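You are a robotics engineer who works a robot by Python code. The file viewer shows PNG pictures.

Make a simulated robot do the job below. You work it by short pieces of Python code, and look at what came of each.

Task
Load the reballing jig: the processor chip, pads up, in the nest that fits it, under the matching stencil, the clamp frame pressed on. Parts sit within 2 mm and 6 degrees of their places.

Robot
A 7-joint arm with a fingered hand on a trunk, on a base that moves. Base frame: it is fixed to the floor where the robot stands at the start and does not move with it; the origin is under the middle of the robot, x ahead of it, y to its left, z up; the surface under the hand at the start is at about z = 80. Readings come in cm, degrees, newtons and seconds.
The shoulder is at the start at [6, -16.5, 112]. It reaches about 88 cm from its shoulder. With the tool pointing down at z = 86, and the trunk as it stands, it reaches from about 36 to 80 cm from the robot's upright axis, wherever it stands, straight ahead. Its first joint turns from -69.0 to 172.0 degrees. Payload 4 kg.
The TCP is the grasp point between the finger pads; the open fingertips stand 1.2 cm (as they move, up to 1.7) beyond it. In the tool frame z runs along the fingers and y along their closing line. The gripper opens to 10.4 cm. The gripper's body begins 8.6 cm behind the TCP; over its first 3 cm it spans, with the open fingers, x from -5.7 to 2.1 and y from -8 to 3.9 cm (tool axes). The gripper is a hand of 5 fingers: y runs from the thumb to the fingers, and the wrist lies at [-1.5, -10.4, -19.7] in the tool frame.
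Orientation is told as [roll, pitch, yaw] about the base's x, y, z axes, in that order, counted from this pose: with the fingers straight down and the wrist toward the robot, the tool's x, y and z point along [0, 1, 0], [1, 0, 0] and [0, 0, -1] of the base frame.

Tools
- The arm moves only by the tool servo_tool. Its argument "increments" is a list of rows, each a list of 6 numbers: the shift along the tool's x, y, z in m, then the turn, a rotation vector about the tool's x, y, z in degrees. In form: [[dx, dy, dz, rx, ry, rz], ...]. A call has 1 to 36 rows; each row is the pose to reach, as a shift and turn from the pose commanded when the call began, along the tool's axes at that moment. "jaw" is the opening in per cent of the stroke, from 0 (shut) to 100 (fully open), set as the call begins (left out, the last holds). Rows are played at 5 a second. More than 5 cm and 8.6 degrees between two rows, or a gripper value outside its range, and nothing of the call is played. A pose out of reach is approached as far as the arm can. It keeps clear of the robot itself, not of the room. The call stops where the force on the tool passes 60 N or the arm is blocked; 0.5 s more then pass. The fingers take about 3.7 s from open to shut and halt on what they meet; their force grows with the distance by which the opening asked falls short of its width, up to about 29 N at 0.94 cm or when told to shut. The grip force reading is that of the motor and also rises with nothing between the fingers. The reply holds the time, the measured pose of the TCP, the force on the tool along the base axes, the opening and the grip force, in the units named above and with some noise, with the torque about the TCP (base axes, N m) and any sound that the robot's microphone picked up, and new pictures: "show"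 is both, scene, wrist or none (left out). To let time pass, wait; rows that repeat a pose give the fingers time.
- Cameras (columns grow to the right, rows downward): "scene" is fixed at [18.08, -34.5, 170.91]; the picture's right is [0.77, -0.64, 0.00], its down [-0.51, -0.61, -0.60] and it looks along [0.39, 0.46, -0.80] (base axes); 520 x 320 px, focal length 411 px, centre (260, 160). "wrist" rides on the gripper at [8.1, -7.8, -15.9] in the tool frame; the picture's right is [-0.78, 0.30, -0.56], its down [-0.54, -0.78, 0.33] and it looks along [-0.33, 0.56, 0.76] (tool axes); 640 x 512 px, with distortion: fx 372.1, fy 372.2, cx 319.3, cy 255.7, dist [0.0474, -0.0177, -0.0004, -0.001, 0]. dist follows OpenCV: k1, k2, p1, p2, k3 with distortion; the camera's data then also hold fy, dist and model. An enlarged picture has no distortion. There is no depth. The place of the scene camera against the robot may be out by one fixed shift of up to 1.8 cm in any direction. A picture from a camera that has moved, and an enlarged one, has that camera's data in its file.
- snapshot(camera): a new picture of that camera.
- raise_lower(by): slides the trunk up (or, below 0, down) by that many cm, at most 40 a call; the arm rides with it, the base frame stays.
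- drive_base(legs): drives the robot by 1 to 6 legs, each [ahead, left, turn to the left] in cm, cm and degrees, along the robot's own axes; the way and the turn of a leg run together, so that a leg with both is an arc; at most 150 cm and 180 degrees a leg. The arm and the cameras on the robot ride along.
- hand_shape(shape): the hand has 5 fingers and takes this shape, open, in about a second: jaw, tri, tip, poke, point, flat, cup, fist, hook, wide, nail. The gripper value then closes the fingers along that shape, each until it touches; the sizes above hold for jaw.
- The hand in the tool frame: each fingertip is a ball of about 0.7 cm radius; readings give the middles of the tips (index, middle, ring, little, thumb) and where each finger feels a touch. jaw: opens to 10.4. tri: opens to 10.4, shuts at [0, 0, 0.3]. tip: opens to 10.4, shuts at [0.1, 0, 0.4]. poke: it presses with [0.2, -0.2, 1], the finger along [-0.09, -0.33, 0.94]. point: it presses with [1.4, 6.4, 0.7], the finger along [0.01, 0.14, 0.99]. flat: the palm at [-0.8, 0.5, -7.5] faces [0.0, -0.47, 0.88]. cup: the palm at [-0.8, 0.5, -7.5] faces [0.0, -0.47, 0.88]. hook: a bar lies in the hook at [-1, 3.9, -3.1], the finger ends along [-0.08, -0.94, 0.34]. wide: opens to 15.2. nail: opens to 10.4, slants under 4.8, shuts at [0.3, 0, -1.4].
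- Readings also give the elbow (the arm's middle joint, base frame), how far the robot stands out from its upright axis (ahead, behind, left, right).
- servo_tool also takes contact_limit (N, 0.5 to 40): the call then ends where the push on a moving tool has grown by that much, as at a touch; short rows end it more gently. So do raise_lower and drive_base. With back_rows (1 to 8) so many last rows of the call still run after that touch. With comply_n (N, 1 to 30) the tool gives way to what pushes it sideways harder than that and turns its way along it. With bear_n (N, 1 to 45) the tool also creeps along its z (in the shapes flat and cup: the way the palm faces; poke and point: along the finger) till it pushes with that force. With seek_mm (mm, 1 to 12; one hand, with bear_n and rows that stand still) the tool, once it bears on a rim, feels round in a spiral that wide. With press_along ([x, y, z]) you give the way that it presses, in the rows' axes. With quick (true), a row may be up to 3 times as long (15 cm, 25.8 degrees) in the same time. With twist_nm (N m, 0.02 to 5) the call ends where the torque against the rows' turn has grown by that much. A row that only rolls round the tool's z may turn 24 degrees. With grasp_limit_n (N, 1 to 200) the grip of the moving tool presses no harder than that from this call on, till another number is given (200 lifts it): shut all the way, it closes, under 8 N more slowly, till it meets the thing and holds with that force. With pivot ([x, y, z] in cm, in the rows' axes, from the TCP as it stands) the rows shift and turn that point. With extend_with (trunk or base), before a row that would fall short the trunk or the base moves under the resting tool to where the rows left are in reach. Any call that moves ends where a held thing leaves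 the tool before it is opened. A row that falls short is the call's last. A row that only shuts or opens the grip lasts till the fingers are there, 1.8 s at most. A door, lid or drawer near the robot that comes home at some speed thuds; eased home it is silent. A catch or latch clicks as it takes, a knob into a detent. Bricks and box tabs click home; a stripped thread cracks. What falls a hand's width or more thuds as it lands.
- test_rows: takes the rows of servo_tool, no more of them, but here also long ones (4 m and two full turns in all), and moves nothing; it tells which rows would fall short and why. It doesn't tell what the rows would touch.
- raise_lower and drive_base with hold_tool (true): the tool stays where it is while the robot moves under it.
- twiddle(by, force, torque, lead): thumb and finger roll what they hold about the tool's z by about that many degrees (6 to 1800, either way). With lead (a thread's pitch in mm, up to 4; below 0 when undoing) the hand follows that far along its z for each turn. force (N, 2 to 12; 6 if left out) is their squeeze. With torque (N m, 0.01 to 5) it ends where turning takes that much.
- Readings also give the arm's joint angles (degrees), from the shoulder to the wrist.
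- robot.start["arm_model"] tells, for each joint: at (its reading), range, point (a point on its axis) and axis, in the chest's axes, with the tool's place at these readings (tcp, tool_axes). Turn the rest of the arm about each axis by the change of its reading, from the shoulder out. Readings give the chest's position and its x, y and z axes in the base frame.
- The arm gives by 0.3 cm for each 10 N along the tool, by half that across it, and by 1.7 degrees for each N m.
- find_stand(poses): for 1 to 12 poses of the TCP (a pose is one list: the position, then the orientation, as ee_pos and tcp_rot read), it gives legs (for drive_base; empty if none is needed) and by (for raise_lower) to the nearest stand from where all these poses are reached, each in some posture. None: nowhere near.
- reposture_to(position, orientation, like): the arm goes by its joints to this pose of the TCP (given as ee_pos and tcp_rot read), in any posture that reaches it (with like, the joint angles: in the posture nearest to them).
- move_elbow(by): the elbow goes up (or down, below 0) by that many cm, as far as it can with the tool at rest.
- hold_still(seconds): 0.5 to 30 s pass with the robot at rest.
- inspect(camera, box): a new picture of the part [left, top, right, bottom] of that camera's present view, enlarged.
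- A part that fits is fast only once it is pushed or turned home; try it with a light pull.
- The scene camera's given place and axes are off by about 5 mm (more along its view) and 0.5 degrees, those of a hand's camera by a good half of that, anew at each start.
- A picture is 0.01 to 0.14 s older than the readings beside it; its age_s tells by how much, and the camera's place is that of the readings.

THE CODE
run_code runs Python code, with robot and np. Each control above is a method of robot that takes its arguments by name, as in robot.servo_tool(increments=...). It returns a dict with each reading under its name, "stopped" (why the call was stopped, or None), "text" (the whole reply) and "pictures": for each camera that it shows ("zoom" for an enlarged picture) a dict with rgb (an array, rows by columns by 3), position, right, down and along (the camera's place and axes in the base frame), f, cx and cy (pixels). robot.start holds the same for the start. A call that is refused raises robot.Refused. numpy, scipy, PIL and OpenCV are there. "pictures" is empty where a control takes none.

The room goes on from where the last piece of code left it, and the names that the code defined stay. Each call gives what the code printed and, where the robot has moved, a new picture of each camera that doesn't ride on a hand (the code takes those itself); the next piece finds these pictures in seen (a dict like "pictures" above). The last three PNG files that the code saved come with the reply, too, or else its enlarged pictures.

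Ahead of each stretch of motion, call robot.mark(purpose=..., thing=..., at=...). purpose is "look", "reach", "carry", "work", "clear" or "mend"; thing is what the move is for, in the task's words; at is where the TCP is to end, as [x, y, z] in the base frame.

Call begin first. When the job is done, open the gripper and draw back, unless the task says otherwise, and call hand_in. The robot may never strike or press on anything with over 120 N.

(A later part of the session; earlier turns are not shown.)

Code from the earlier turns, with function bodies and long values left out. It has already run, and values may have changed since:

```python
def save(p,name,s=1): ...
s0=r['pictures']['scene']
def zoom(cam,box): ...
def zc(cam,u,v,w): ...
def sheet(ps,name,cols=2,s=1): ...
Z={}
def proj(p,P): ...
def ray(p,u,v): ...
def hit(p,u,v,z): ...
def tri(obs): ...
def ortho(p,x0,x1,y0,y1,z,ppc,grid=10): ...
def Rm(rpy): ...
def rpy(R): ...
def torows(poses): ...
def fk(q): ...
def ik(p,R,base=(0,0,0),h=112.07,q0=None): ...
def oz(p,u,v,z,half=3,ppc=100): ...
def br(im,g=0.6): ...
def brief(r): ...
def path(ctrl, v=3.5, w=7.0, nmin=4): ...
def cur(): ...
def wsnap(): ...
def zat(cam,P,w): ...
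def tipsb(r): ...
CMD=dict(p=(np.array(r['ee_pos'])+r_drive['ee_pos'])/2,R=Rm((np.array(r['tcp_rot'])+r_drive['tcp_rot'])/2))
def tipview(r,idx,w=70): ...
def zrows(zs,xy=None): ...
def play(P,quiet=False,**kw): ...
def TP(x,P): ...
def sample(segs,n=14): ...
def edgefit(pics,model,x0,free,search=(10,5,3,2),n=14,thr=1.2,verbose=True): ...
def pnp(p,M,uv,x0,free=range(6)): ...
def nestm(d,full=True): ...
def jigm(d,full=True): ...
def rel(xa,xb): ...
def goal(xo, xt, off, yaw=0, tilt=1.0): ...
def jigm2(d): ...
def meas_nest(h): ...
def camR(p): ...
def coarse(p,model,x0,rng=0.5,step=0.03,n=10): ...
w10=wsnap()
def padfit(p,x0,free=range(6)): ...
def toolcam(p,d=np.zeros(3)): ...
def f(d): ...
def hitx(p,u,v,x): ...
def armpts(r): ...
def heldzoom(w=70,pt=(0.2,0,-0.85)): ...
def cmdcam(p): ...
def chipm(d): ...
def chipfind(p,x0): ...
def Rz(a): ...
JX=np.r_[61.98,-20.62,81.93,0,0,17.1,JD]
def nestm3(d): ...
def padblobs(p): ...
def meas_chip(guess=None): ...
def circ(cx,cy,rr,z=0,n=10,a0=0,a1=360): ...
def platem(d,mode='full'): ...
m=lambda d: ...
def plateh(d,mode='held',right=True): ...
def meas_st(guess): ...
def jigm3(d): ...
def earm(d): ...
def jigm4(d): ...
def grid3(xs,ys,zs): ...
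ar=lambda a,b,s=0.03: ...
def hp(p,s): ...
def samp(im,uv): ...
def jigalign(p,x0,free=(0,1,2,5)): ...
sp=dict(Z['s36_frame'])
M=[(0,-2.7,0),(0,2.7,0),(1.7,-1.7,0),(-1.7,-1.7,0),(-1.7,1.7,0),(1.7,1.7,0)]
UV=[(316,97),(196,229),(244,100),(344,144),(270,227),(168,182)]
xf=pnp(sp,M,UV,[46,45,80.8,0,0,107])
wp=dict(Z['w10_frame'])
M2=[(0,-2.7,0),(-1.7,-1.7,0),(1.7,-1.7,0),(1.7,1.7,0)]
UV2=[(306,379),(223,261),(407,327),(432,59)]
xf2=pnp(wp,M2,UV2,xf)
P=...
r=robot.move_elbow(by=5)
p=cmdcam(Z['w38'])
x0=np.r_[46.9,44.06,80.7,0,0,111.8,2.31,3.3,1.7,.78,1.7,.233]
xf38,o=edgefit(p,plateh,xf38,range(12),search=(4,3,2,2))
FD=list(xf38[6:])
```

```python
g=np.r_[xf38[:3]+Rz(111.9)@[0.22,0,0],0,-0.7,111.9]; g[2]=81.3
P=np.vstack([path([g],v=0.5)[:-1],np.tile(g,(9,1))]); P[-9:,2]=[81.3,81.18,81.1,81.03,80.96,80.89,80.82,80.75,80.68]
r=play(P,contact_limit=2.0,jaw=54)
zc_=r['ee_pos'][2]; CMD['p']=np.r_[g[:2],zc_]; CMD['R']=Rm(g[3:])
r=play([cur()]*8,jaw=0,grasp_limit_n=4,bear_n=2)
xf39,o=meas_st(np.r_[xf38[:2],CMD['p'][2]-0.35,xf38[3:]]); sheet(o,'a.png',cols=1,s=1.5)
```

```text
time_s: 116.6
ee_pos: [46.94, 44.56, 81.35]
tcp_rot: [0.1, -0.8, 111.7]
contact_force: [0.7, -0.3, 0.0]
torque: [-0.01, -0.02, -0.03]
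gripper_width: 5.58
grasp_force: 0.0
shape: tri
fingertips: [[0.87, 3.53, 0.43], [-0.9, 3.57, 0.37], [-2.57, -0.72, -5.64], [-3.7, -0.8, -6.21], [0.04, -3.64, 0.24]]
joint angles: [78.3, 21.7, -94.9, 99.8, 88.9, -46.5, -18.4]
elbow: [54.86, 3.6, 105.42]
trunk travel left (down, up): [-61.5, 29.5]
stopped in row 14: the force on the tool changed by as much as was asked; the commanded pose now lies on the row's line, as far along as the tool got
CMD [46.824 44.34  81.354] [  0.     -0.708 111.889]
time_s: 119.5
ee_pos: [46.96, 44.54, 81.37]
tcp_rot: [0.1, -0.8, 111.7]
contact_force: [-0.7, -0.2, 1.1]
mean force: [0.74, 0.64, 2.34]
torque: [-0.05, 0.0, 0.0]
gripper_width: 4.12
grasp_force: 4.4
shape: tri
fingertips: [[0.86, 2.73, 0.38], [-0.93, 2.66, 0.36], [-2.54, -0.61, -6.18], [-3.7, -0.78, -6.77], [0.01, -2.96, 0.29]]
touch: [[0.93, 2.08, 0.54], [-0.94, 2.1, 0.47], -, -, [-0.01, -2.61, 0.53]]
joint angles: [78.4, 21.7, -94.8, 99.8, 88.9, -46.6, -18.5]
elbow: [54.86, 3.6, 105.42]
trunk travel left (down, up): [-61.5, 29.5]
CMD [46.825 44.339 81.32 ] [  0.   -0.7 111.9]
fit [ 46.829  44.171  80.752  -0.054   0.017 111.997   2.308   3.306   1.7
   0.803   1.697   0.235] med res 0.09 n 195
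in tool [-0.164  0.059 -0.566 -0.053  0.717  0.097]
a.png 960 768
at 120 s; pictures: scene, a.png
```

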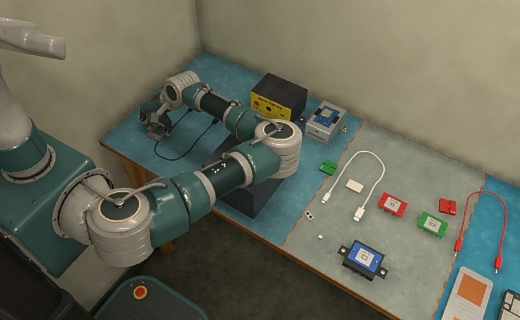

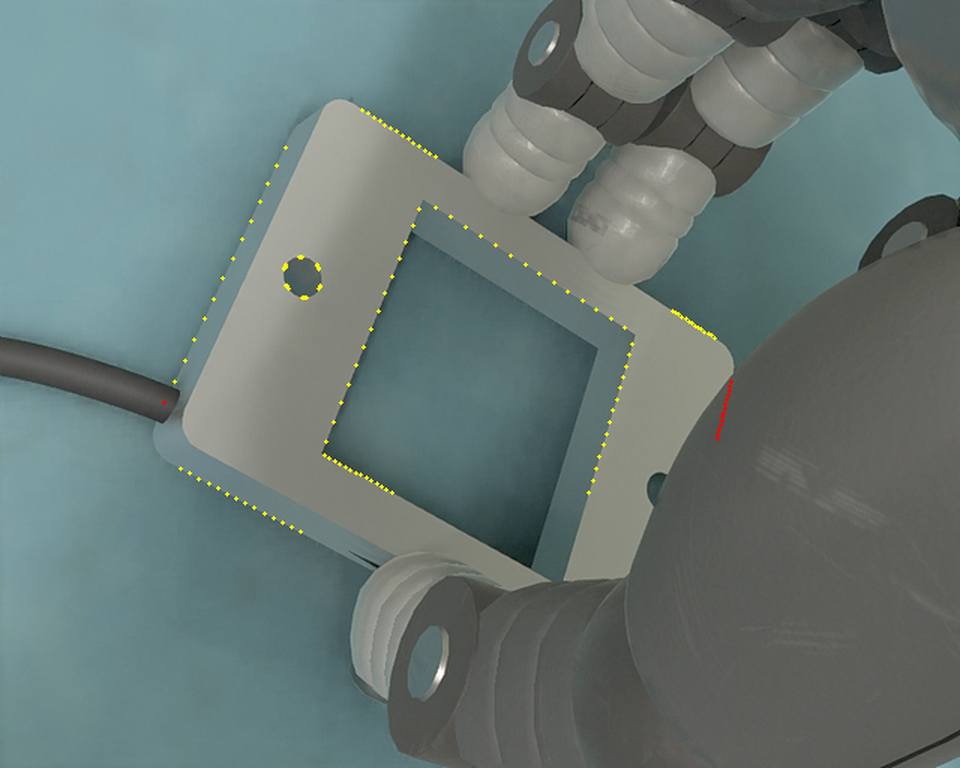

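```python
robot.mark(purpose='mend',thing='clamp frame',at=[46.83,44.34,81.15])
r=play([cur()]*6,jaw=49,bear_n=4)
r=play([cur()]*6,jaw=0,grasp_limit_n=4,bear_n=4)
xf40,o=meas_st(np.r_[xf39[:2],CMD['p'][2]-0.4,xf39[3:]]); sheet(o,'a.png',cols=1,s=1.5)
```

```text
time_s: 122.1
ee_pos: [46.89, 44.51, 81.36]
tcp_rot: [0.1, -0.8, 111.7]
contact_force: [0.3, 0.3, 0.8]
mean force: [0.16, 0.23, 0.71]
torque: [-0.06, -0.02, 0.03]
gripper_width: 5.15
grasp_force: 0.0
shape: tri
fingertips: [[0.84, 3.19, 0.39], [-0.74, 3.28, 0.33], [-2.51, -0.64, -5.71], [-3.73, -0.7, -6.39], [0.05, -3.52, 0.3]]
touch: [-, -, -, -, [0.33, -3.84, 1.22]]
joint angles: [78.3, 21.7, -94.9, 100.0, 88.7, -46.6, -18.2]
elbow: [54.86, 3.6, 105.42]
trunk travel left (down, up): [-61.5, 29.5]
CMD [46.825 44.339 81.31 ] [  0.   -0.7 111.9]
time_s: 124.4
ee_pos: [46.94, 44.51, 81.31]
tcp_rot: [0.0, -0.6, 111.7]
contact_force: [0.4, -1.1, 2.8]
mean force: [0.1, -0.65, 3.89]
torque: [-0.11, -0.05, -0.02]
gripper_width: 4.14
grasp_force: 3.6
shape: tri
fingertips: [[0.9, 2.57, 0.31], [-0.83, 2.46, 0.41], [-2.52, -0.72, -6.13], [-3.6, -0.7, -6.83], [-0.02, -3.16, 0.37]]
touch: [[0.92, 1.99, 0.38], [-0.75, 2.04, 0.32], -, -, [0.2, -3.03, 0.72]]
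joint angles: [78.3, 21.6, -94.8, 99.8, 88.7, -46.7, -18.3]
elbow: [54.86, 3.6, 105.42]
trunk travel left (down, up): [-61.5, 29.5]
CMD [46.825 44.339 81.26 ] [  0.   -0.7 111.9]
fit [ 46.946  44.058  80.754  -0.019  -0.107 111.195   2.308   3.306   1.7
   0.803   1.697   0.235] med res 0.0 n 194
in tool [-0.312 -0.008 -0.503 -0.027  0.593 -0.705]
a.png 960 768
at 124 s; pictures: scene, a.png
```

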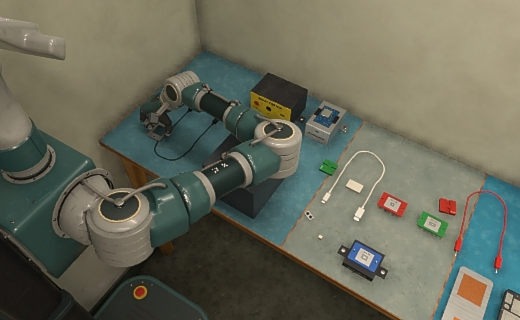

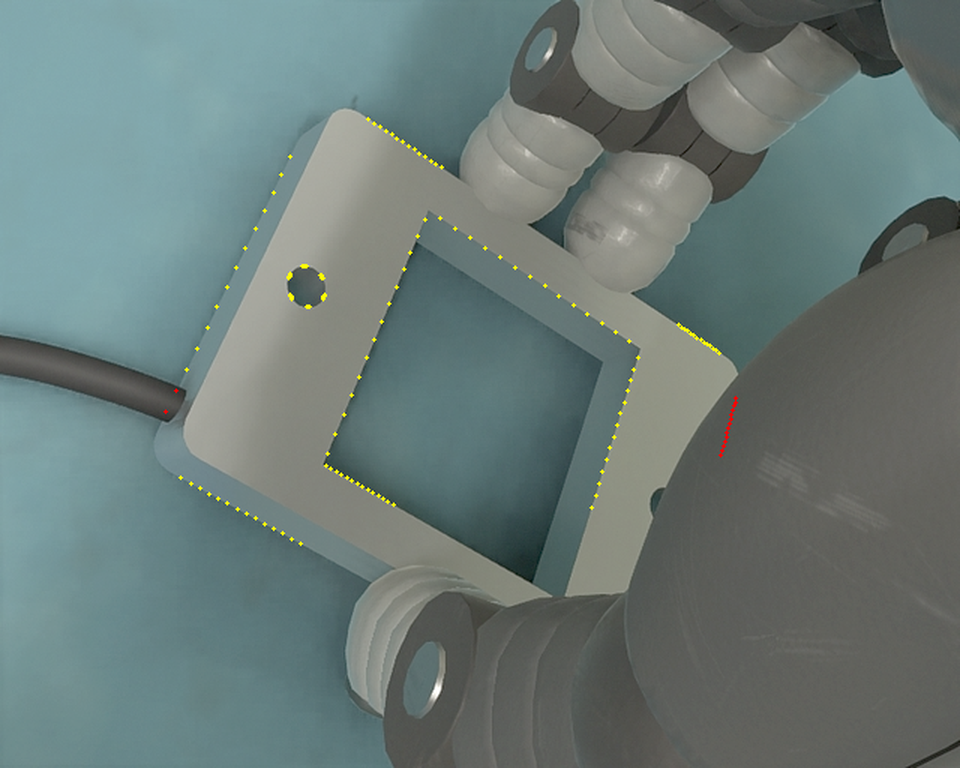

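```python
robot.mark(purpose='carry',thing='clamp frame, onto the jig pins',at=[62.25,-20.55,84.1])
r=play(zrows(cur()[2]+np.array([0.1,0.25,0.45,0.7,0.95,1.15,1.25])))
xf41,o=meas_st(np.r_[xf40[:2],CMD['p'][2]-0.55,xf40[3:]]); sheet(o,'a.png',cols=1,s=1.5)
```

```text
time_s: 127.0
ee_pos: [46.86, 44.49, 82.26]
tcp_rot: [0.1, -0.9, 111.7]
contact_force: [-0.4, -0.4, -0.4]
torque: [-0.02, -0.02, 0.01]
gripper_width: 4.0
grasp_force: 3.7
shape: tri
fingertips: [[0.9, 2.57, 0.31], [-0.91, 2.6, 0.42], [-2.49, -0.62, -6.16], [-3.6, -0.7, -6.83], [-0.05, -3.17, 0.34]]
touch: [[0.91, 1.97, 0.42], [-0.87, 1.95, 0.49], -, -, [-0.09, -2.64, 0.42]]
joint angles: [79.1, 22.0, -94.1, 100.7, 89.2, -47.4, -17.7]
elbow: [54.85, 3.14, 105.59]
trunk travel left (down, up): [-61.5, 29.5]
CMD [46.825 44.339 82.51 ] [  0.   -0.7 111.9]
fit [ 46.975  44.111  81.936   0.796   0.286 111.785   2.308   3.306   1.7
   0.803   1.697   0.235] med res 0.08 n 196
in tool [-0.274 -0.054 -0.571  0.794  0.986 -0.115]
a.png 960 768
at 127 s; pictures: scene, a.png
```

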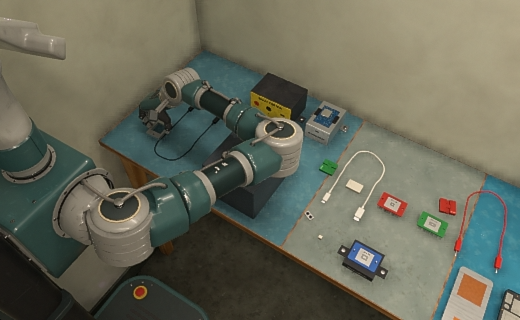

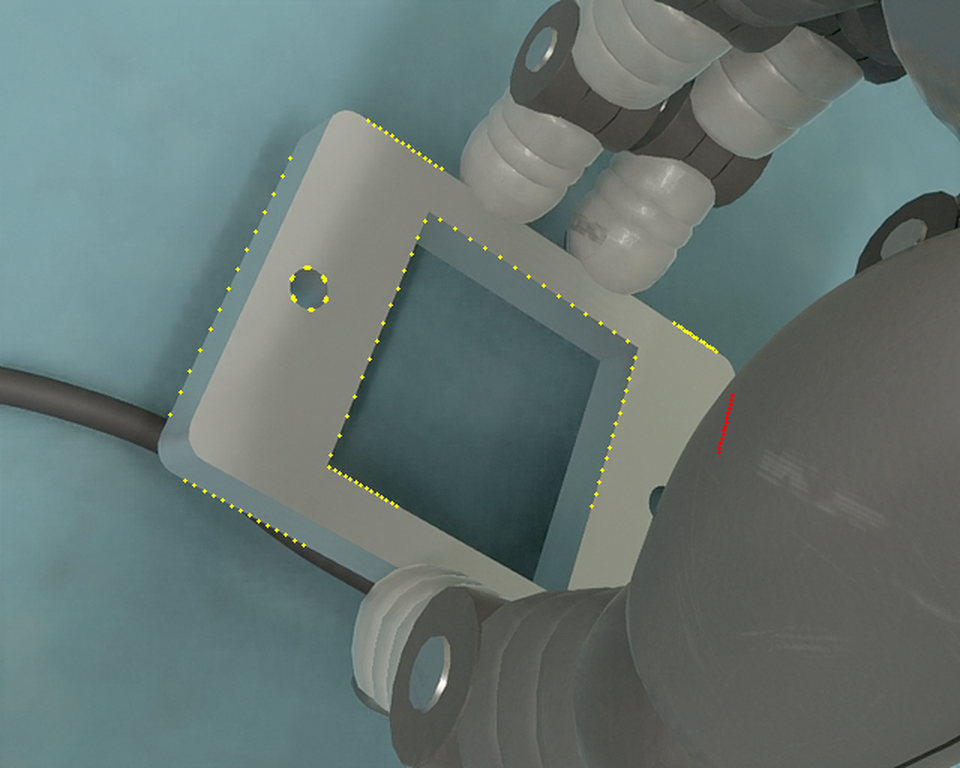

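```python
r=robot.hold_still(seconds=2); print(r['text'])
xf42,o=meas_st(xf41); sheet(o,'a.png',cols=1)
```

```text
time_s: 129.0
ee_pos: [46.85, 44.5, 82.26]
tcp_rot: [0.1, -0.9, 111.7]
contact_force: [-1.0, 0.0, 0.1]
mean force: [-0.15, -0.03, -0.34]
torque: [-0.02, -0.02, -0.03]
gripper_width: 4.0
grasp_force: 4.3
shape: tri
fingertips: [[0.9, 2.57, 0.31], [-0.91, 2.6, 0.42], [-2.49, -0.62, -6.16], [-3.6, -0.7, -6.83], [-0.05, -3.17, 0.34]]
touch: [[0.9, 1.99, 0.45], [-0.91, 2.0, 0.54], -, -, [-0.12, -2.59, 0.42]]
joint angles: [79.1, 22.0, -94.1, 100.7, 89.2, -47.4, -17.7]
elbow: [54.85, 3.14, 105.59]
trunk travel left (down, up): [-61.5, 29.5]
robot x, y, heading: [10.2, 16.75, 19.1]
stands out: [50.2, 24.0, 24.0, 33.4]
chest position: [10.71, 17.06, 112.05]
chest axes: [[0.9457, 0.325, -0.0029], [-0.325, 0.9457, 0.0013], [0.0031, -0.0003, 1.0]]
fit [ 46.975  44.111  81.936   0.801   0.281 111.787   2.308   3.306   1.7
   0.803   1.697   0.235] med res 0.09 n 196
in tool [-0.274 -0.054 -0.571  0.799  0.981 -0.113]
a.png 640 512
at 129 s; pictures: scene, a.png
```

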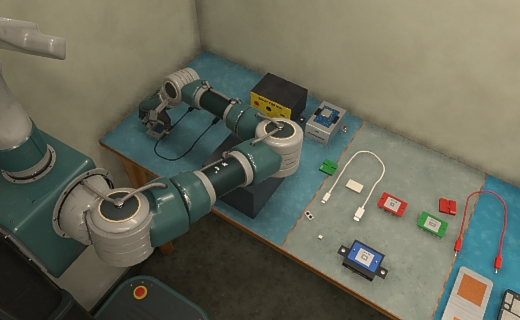

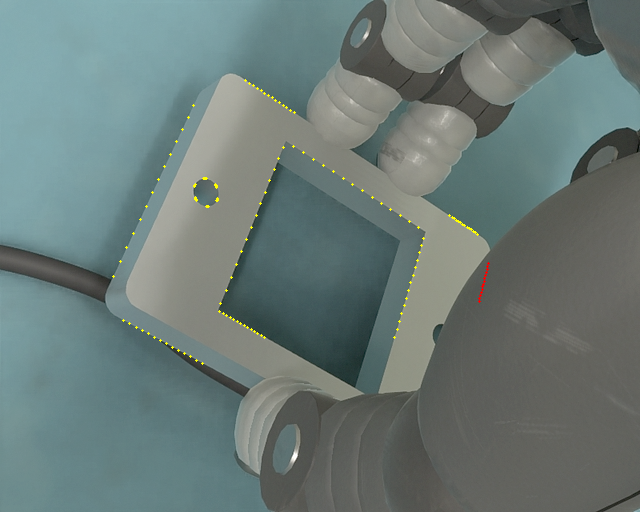

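```python
CMD['p'][2]=82.06
t=np.array([61.98,-20.62,0])-Rz(17)@[-0.27,-0.05,0]
P=path([[46.83,44.34,97.5,0,-0.8,111],[48,34,97.5,-0.3,-0.9,100],[56,-2,97.5,-0.6,-1,50],[t[0],t[1],95,-0.8,-1,17.2],[t[0],t[1],85.45,-0.8,-1,17.2]],v=2.75,w=6); print(len(P)); print(P[::3].round(1))
r=play(P)
xf43,o=meas_st(np.r_[TP(cur(),[-0.27,-0.05,-0.57]),0,0,17.1,FD])
pa=cmdcam(zat('wrist',[61.5,-19.8,82.2],260)); xj43=jigalign(pa,JX); print('frame in jig',rel(xf43,xj43))
sheet(o+[br(pa['rgb'])],'a.png')
```

```text
35
[[ 46.8  44.3  82.5  -0.   -0.7 111.9]
 [ 46.9  44.   88.7  -0.   -0.7 111.2]
 [ 47.1  41.6  96.3  -0.1  -0.8 108.2]
 [ 48.2  34.1  97.5  -0.3  -0.9  99.4]
 [ 49.8  26.2  97.5  -0.4  -0.9  89. ]
 [ 51.5  18.3  97.5  -0.4  -0.9  78.2]
 [ 53.3  10.5  97.5  -0.5  -1.   67.3]
 [ 55.1   2.7  97.3  -0.6  -1.   55.9]
 [ 57.2  -5.1  96.9  -0.6  -1.   44. ]
 [ 59.6 -12.7  96.   -0.7  -1.   31.1]
 [ 61.7 -19.   91.9  -0.8  -1.   19.9]
 [ 62.2 -20.5  85.9  -0.8  -1.   17.2]]
time_s: 137.1
ee_pos: [62.3, -20.51, 85.36]
tcp_rot: [-0.6, -1.2, 17.1]
contact_force: [0.4, 0.9, -0.5]
torque: [-0.01, 0.02, -0.01]
gripper_width: 3.99
grasp_force: 3.5
shape: tri
fingertips: [[0.9, 2.57, 0.31], [-0.75, 2.56, 0.41], [-2.49, -0.62, -6.16], [-3.6, -0.7, -6.83], [-0.06, -3.13, 0.39]]
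touch: [[0.87, 1.99, 0.56], [-0.84, 1.99, 0.54], -, -, [0.05, -2.6, 0.4]]
joint angles: [87.9, 112.2, -100.2, 108.3, 87.5, -40.1, -2.4]
elbow: [21.67, -30.65, 111.85]
trunk travel left (down, up): [-61.5, 29.5]
CMD [ 62.224 -20.493  85.45 ] [-0.8 -1.  17.2]
fit [ 61.964 -20.565  84.873   0.09   -0.075  16.724   2.308   3.306   1.7
   0.803   1.697   0.235] med res 0.1 n 198
in tool [-0.279  0.016 -0.572  0.882  0.931 -0.463]
jig [ 61.95  -20.622  81.911   0.      0.     17.219] rms 0.18
frame in jig [ 0.031  0.05   2.962  0.09  -0.075 -0.495]
a.png 640 512
at 137 s; pictures: scene, a.png
```

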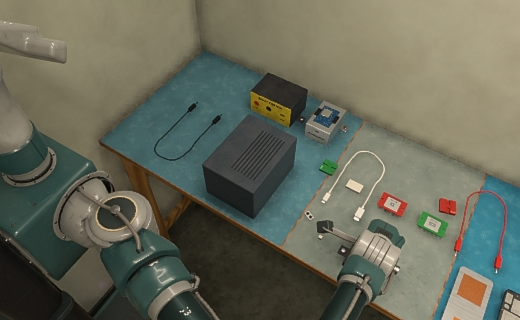

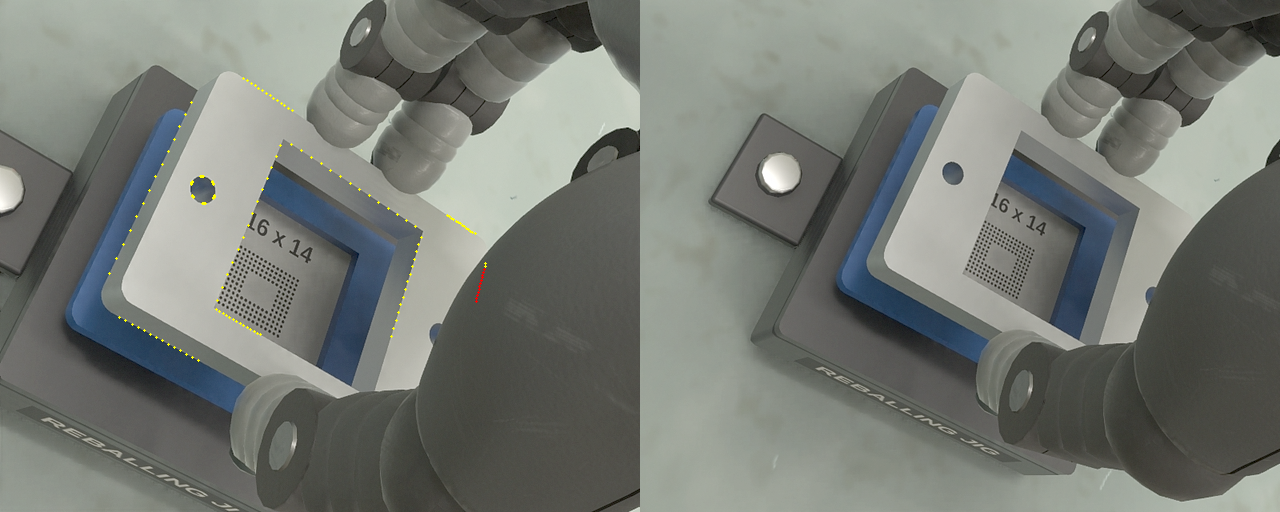

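```python
g=goal(xf43,xj43,[0,0,2.7]); print(g); c=cur()
dz=np.array([0,0,0.1,0.22,0.35,0.5,0.65,0.78,0.88,0.96,1.03,1.1,1.17])
P=np.array([c+(g-c)*s for s in [0.5]+[1]*(len(dz)-1)]); P[:,2]-=dz
r=play(P,contact_limit=2.0)
def meas_fr(guess,xj):
    xf,o=meas_st(guess); pa=cmdcam(zat('wrist',[61.5,-19.8,82.2],260)); xj=jigalign(pa,xj); print('frame in jig',rel(xf,xj))
    sheet(o+[br(zat('wrist',TP(JX,[-1.5,2.6,1]),90)['rgb'])],'a.png'); return xf,xj
xf44,xj44=meas_fr(np.r_[TP(cur(),[-0.28,0.02,-0.55]),0,0,17.1,FD],xj43)
```

```text
[ 62.209 -20.547  85.187  -0.89   -0.924  17.697]
time_s: 139.9
ee_pos: [62.28, -20.42, 84.24]
tcp_rot: [-0.7, -1.0, 17.5]
contact_force: [0.2, 0.0, 2.2]
torque: [0.0, 0.02, 0.03]
gripper_width: 3.94
grasp_force: 4.3
shape: tri
fingertips: [[0.9, 2.57, 0.31], [-0.75, 2.56, 0.41], [-2.49, -0.62, -6.16], [-3.6, -0.7, -6.83], [-0.06, -3.13, 0.39]]
touch: [[0.87, 2.01, 0.54], [-0.86, 2.05, 0.44], -, -, [-0.01, -2.5, 0.43]]
joint angles: [87.3, 111.7, -102.0, 107.6, 87.8, -37.8, -3.5]
elbow: [21.54, -30.76, 111.95]
trunk travel left (down, up): [-61.5, 29.5]
CMD [ 62.209 -20.547  84.017] [-0.89  -0.924 17.697]
fit [ 61.954 -20.649  83.468   0.001  -0.037  17.712   2.308   3.306   1.7
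   0.803   1.697   0.235] med res 0.0 n 196
in tool [-0.283 -0.011 -0.545  0.891  0.886  0.029]
jig [ 61.981 -20.678  81.707   0.      0.     17.29 ] rms 0.25
frame in jig [-0.017  0.036  1.761  0.001 -0.037  0.422]
a.png 640 512
at 140 s; pictures: scene, a.png
```

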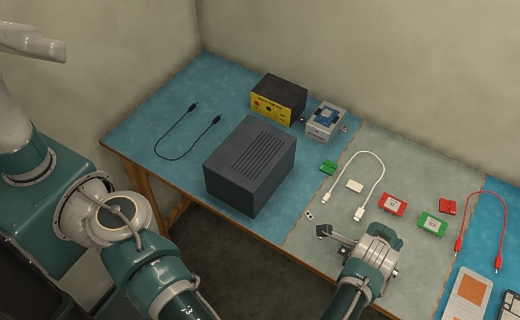

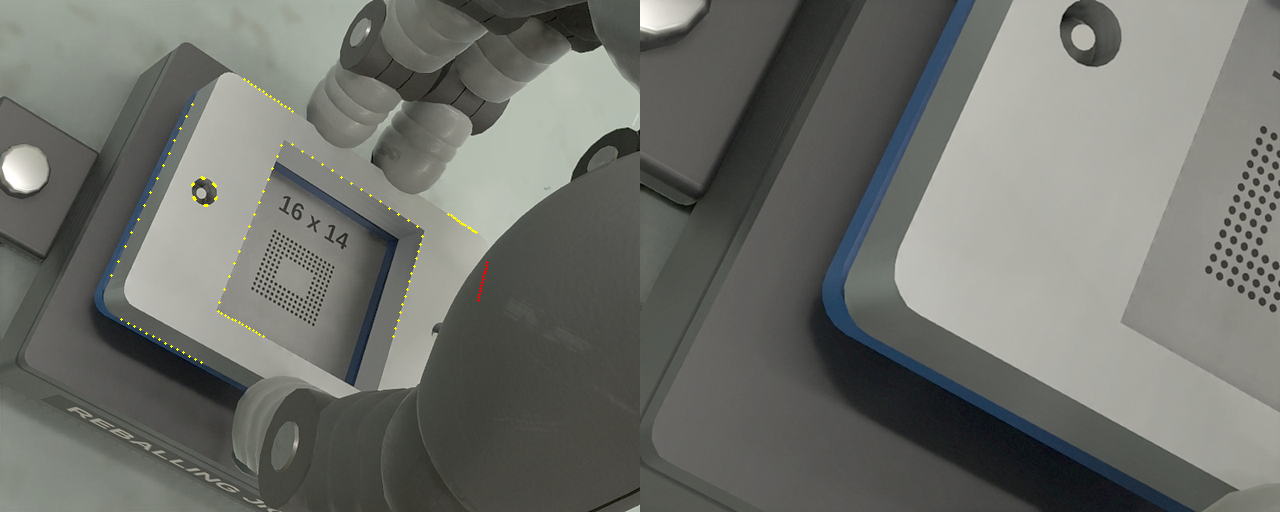

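```python
robot.mark(purpose='work',thing='clamp frame, pressed on',at=[62.2,-20.55,84.05])
r=play(zrows(cur()[2]-np.r_[np.arange(1,10)*0.05,0.45,0.45]),contact_limit=14,grasp_limit_n=9)
xf45,xj45=meas_fr(np.r_[TP(cur(),[-0.28,0.0,-0.45]),0,0,17.5,FD],np.r_[xj44[:2],xj44[2]-0.25,xj44[3:]])
```

```text
time_s: 142.3
ee_pos: [62.2, -20.47, 84.03]
tcp_rot: [-0.7, -1.3, 17.6]
contact_force: [-0.5, 0.4, 7.8]
mean force: [-0.4, 0.43, 6.83]
torque: [0.05, 0.06, 0.04]
gripper_width: 3.94
grasp_force: 9.4
shape: tri
fingertips: [[0.92, 2.5, 0.49], [-0.96, 2.48, 0.42], [-2.49, -0.39, -6.53], [-3.71, -0.52, -7.05], [-0.06, -3.13, 0.39]]
touch: [[0.89, 1.94, 0.35], [-0.9, 1.9, 0.42], -, -, [-0.02, -2.67, 0.33]]
joint angles: [87.2, 111.5, -102.4, 107.2, 88.0, -37.0, -3.8]
elbow: [21.97, -30.75, 111.71]
trunk travel left (down, up): [-61.5, 29.5]
heard: snap
CMD [ 62.209 -20.547  83.567] [-0.89  -0.924 17.697]
fit [ 61.958 -20.666  83.151  -0.097   0.539  17.598   2.308   3.306   1.7
   0.803   1.697   0.235] med res 0.01 n 196
in tool [-0.282 -0.031 -0.413  0.792  1.464 -0.076]
jig [ 61.945 -20.672  81.482   0.      0.     17.279] rms 0.28
frame in jig [ 0.015  0.002  1.669 -0.097  0.539  0.319]
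a.png 640 512
at 142 s; pictures: scene, a.png
```

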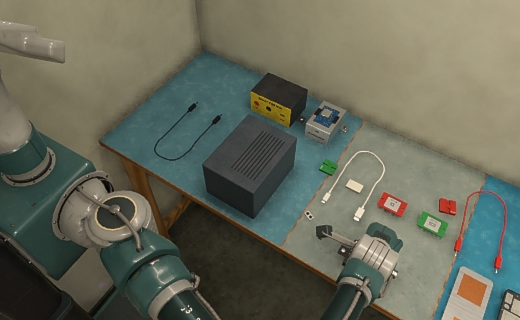

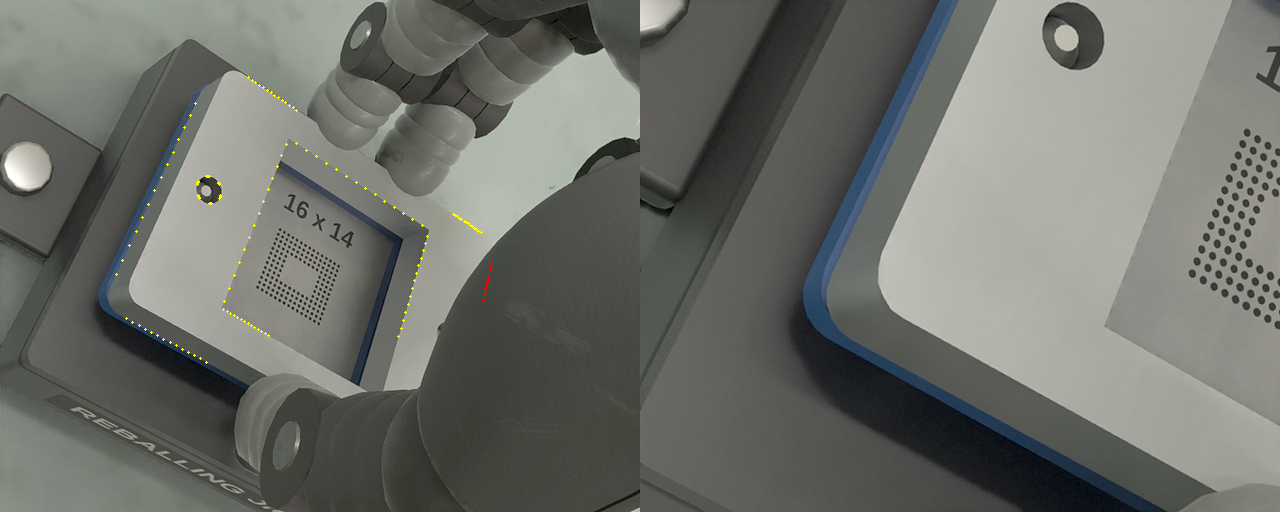

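```python
robot.mark(purpose='work',thing='clamp frame, light pull to check',at=[62.2,-20.55,84.2])
r=play(zrows(cur()[2]+np.array([0.12,0.25,0.36,0.44,0.44,0.44,0.44])),quiet=True); print(r['ee_pos'],r['mean force'],r.get('heard'))
for i in range(3):
    if r['mean force'][2]<-1.2 or r.get('heard'): break
    r=play(zrows(cur()[2]+np.array([0.09]*4)),quiet=True); print(r['ee_pos'],r['mean force'],r.get('heard'))
xf46,xj46=meas_fr(np.r_[TP(cur(),[-0.28,0.0,-0.52]),0,0,17.5,FD],np.r_[xj45[:2],CMD['p'][2]-0.52-1.67,xj45[3:]])
```

```text
[62.29, -20.37, 84.06] [-0.57, 0.02, 2.38] None
[62.28, -20.38, 84.11] [0.09, 1.13, 0.17] None
[62.31, -20.52, 84.17] [-0.98, -0.19, -1.68] None
fit [ 61.951 -20.679  83.556  -0.138   0.189  17.685   2.308   3.306   1.7
   0.803   1.697   0.235] med res 0.09 n 196
in tool [-0.296 -0.038 -0.627  0.751  1.113  0.006]
jig [ 61.941 -20.683  81.894   0.      0.     17.265] rms 0.25
frame in jig [ 0.011  0.001  1.663 -0.138  0.189  0.421]
a.png 640 512
at 146 s; pictures: scene, a.png
```

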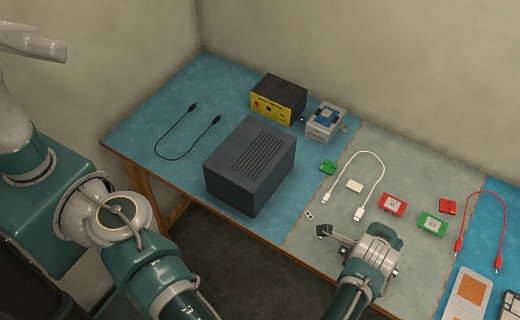

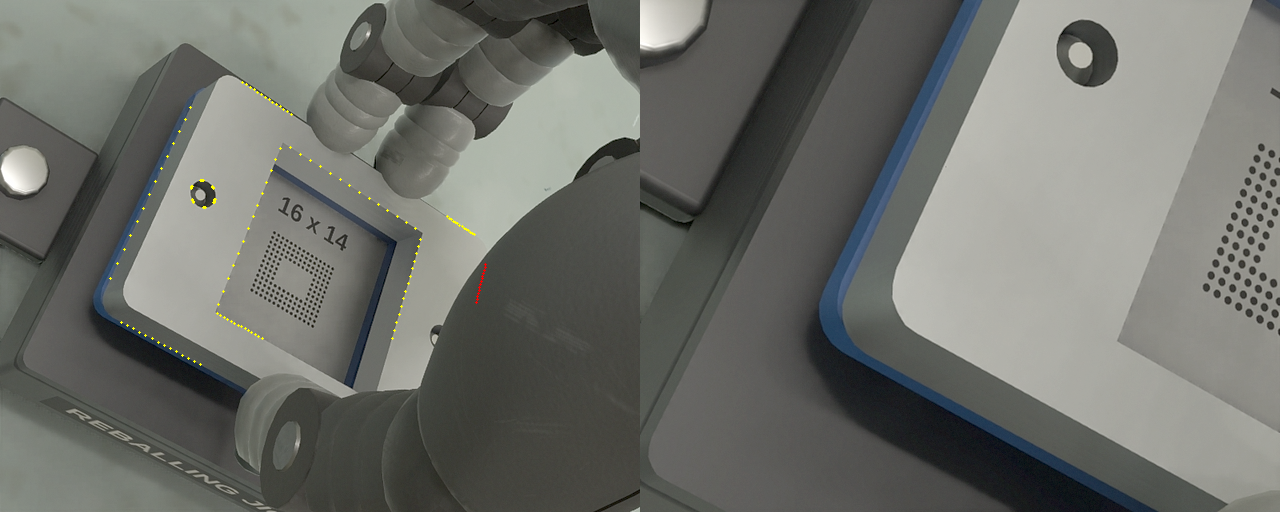

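```python
robot.mark(purpose='clear',thing='clamp frame',at=[57,-10,102])
c=cur(); A=zrows(c[2]+np.array([-0.08,-0.08,-0.08,-0.08,-0.08,0.1,0.6])); keep=dict(CMD); CMD['p']=A[-1,:3].copy()
B=path([[c[0],c[1],95,0,0,17],[57,-10,102,0,0,17]],v=3.0); CMD.update(keep)
r=play(np.vstack([A,B]),jaw=80)
pa=cmdcam(zat('wrist',[61.9,-20.4,82.4],110)); xj=jigalign(pa,JX)
xf,o=edgefit(pa,plateh,coarse(pa,plateh,np.r_[xj[:2],xj[2]+1.66,0,0,17.5,FD],rng=.2),range(6),search=(3,2,2)); print(rel(xf,xj))
sheet([br(pa['rgb']),br(zc('scene',364,259,64)['rgb']),zc('scene',400,200,200),zc('scene',200,140,160)],'a.png')
```

```text
time_s: 150.6
ee_pos: [57.1, -9.88, 102.09]
tcp_rot: [0.3, 0.0, 16.9]
contact_force: [0.4, 0.4, -0.3]
torque: [0.0, -0.01, -0.03]
gripper_width: 8.48
grasp_force: 0.1
shape: tri
fingertips: [[0.96, 4.76, 0.43], [-0.91, 4.88, 0.39], [-2.47, -0.73, -5.47], [-3.59, -0.84, -6.18], [-0.05, -4.92, 0.26]]
joint angles: [93.2, 111.3, -71.8, 127.4, 89.9, -72.5, 19.9]
elbow: [21.81, -30.54, 111.83]
trunk travel left (down, up): [-61.5, 29.5]
CMD [ 57. -10. 102.] [ 0.  0. 17.]
jig [ 61.882 -20.573  82.029   0.      0.     17.188] rms 1.16
fit [ 61.92  -20.615  83.584  -0.331   0.236  17.522   2.308   3.306   1.7
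   0.803   1.697   0.235] med res 0.1 n 141
[ 0.024 -0.051  1.555 -0.331  0.236  0.334]
a.png 640 512
at 151 s; pictures: scene, a.png
```

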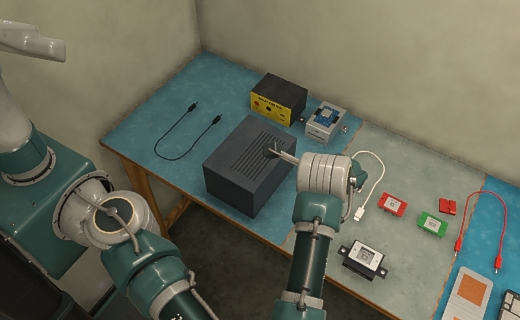

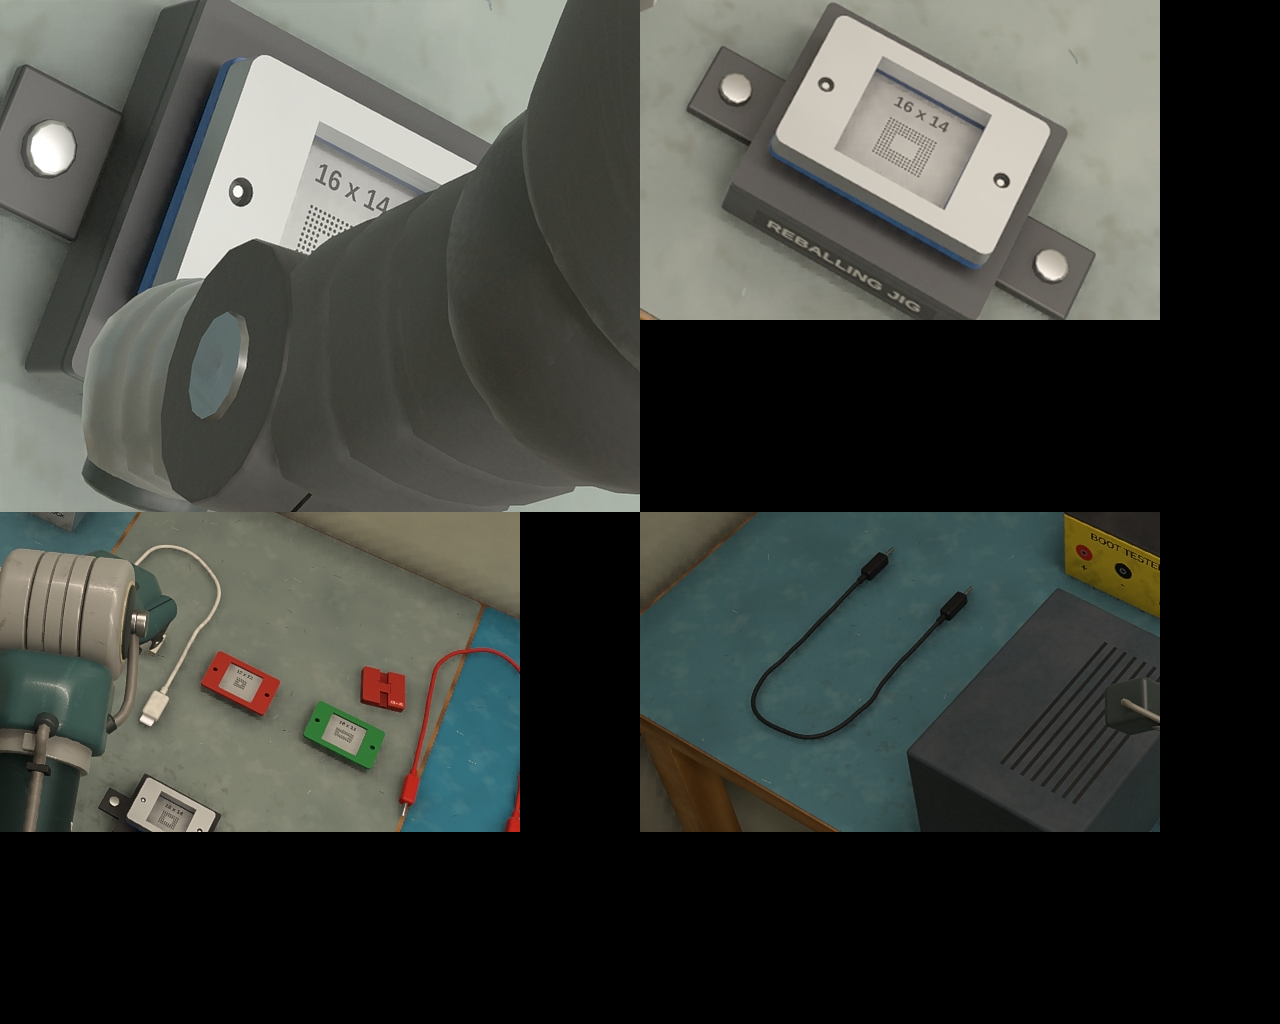

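Request:
hand_in()

```text
Handed in.
```

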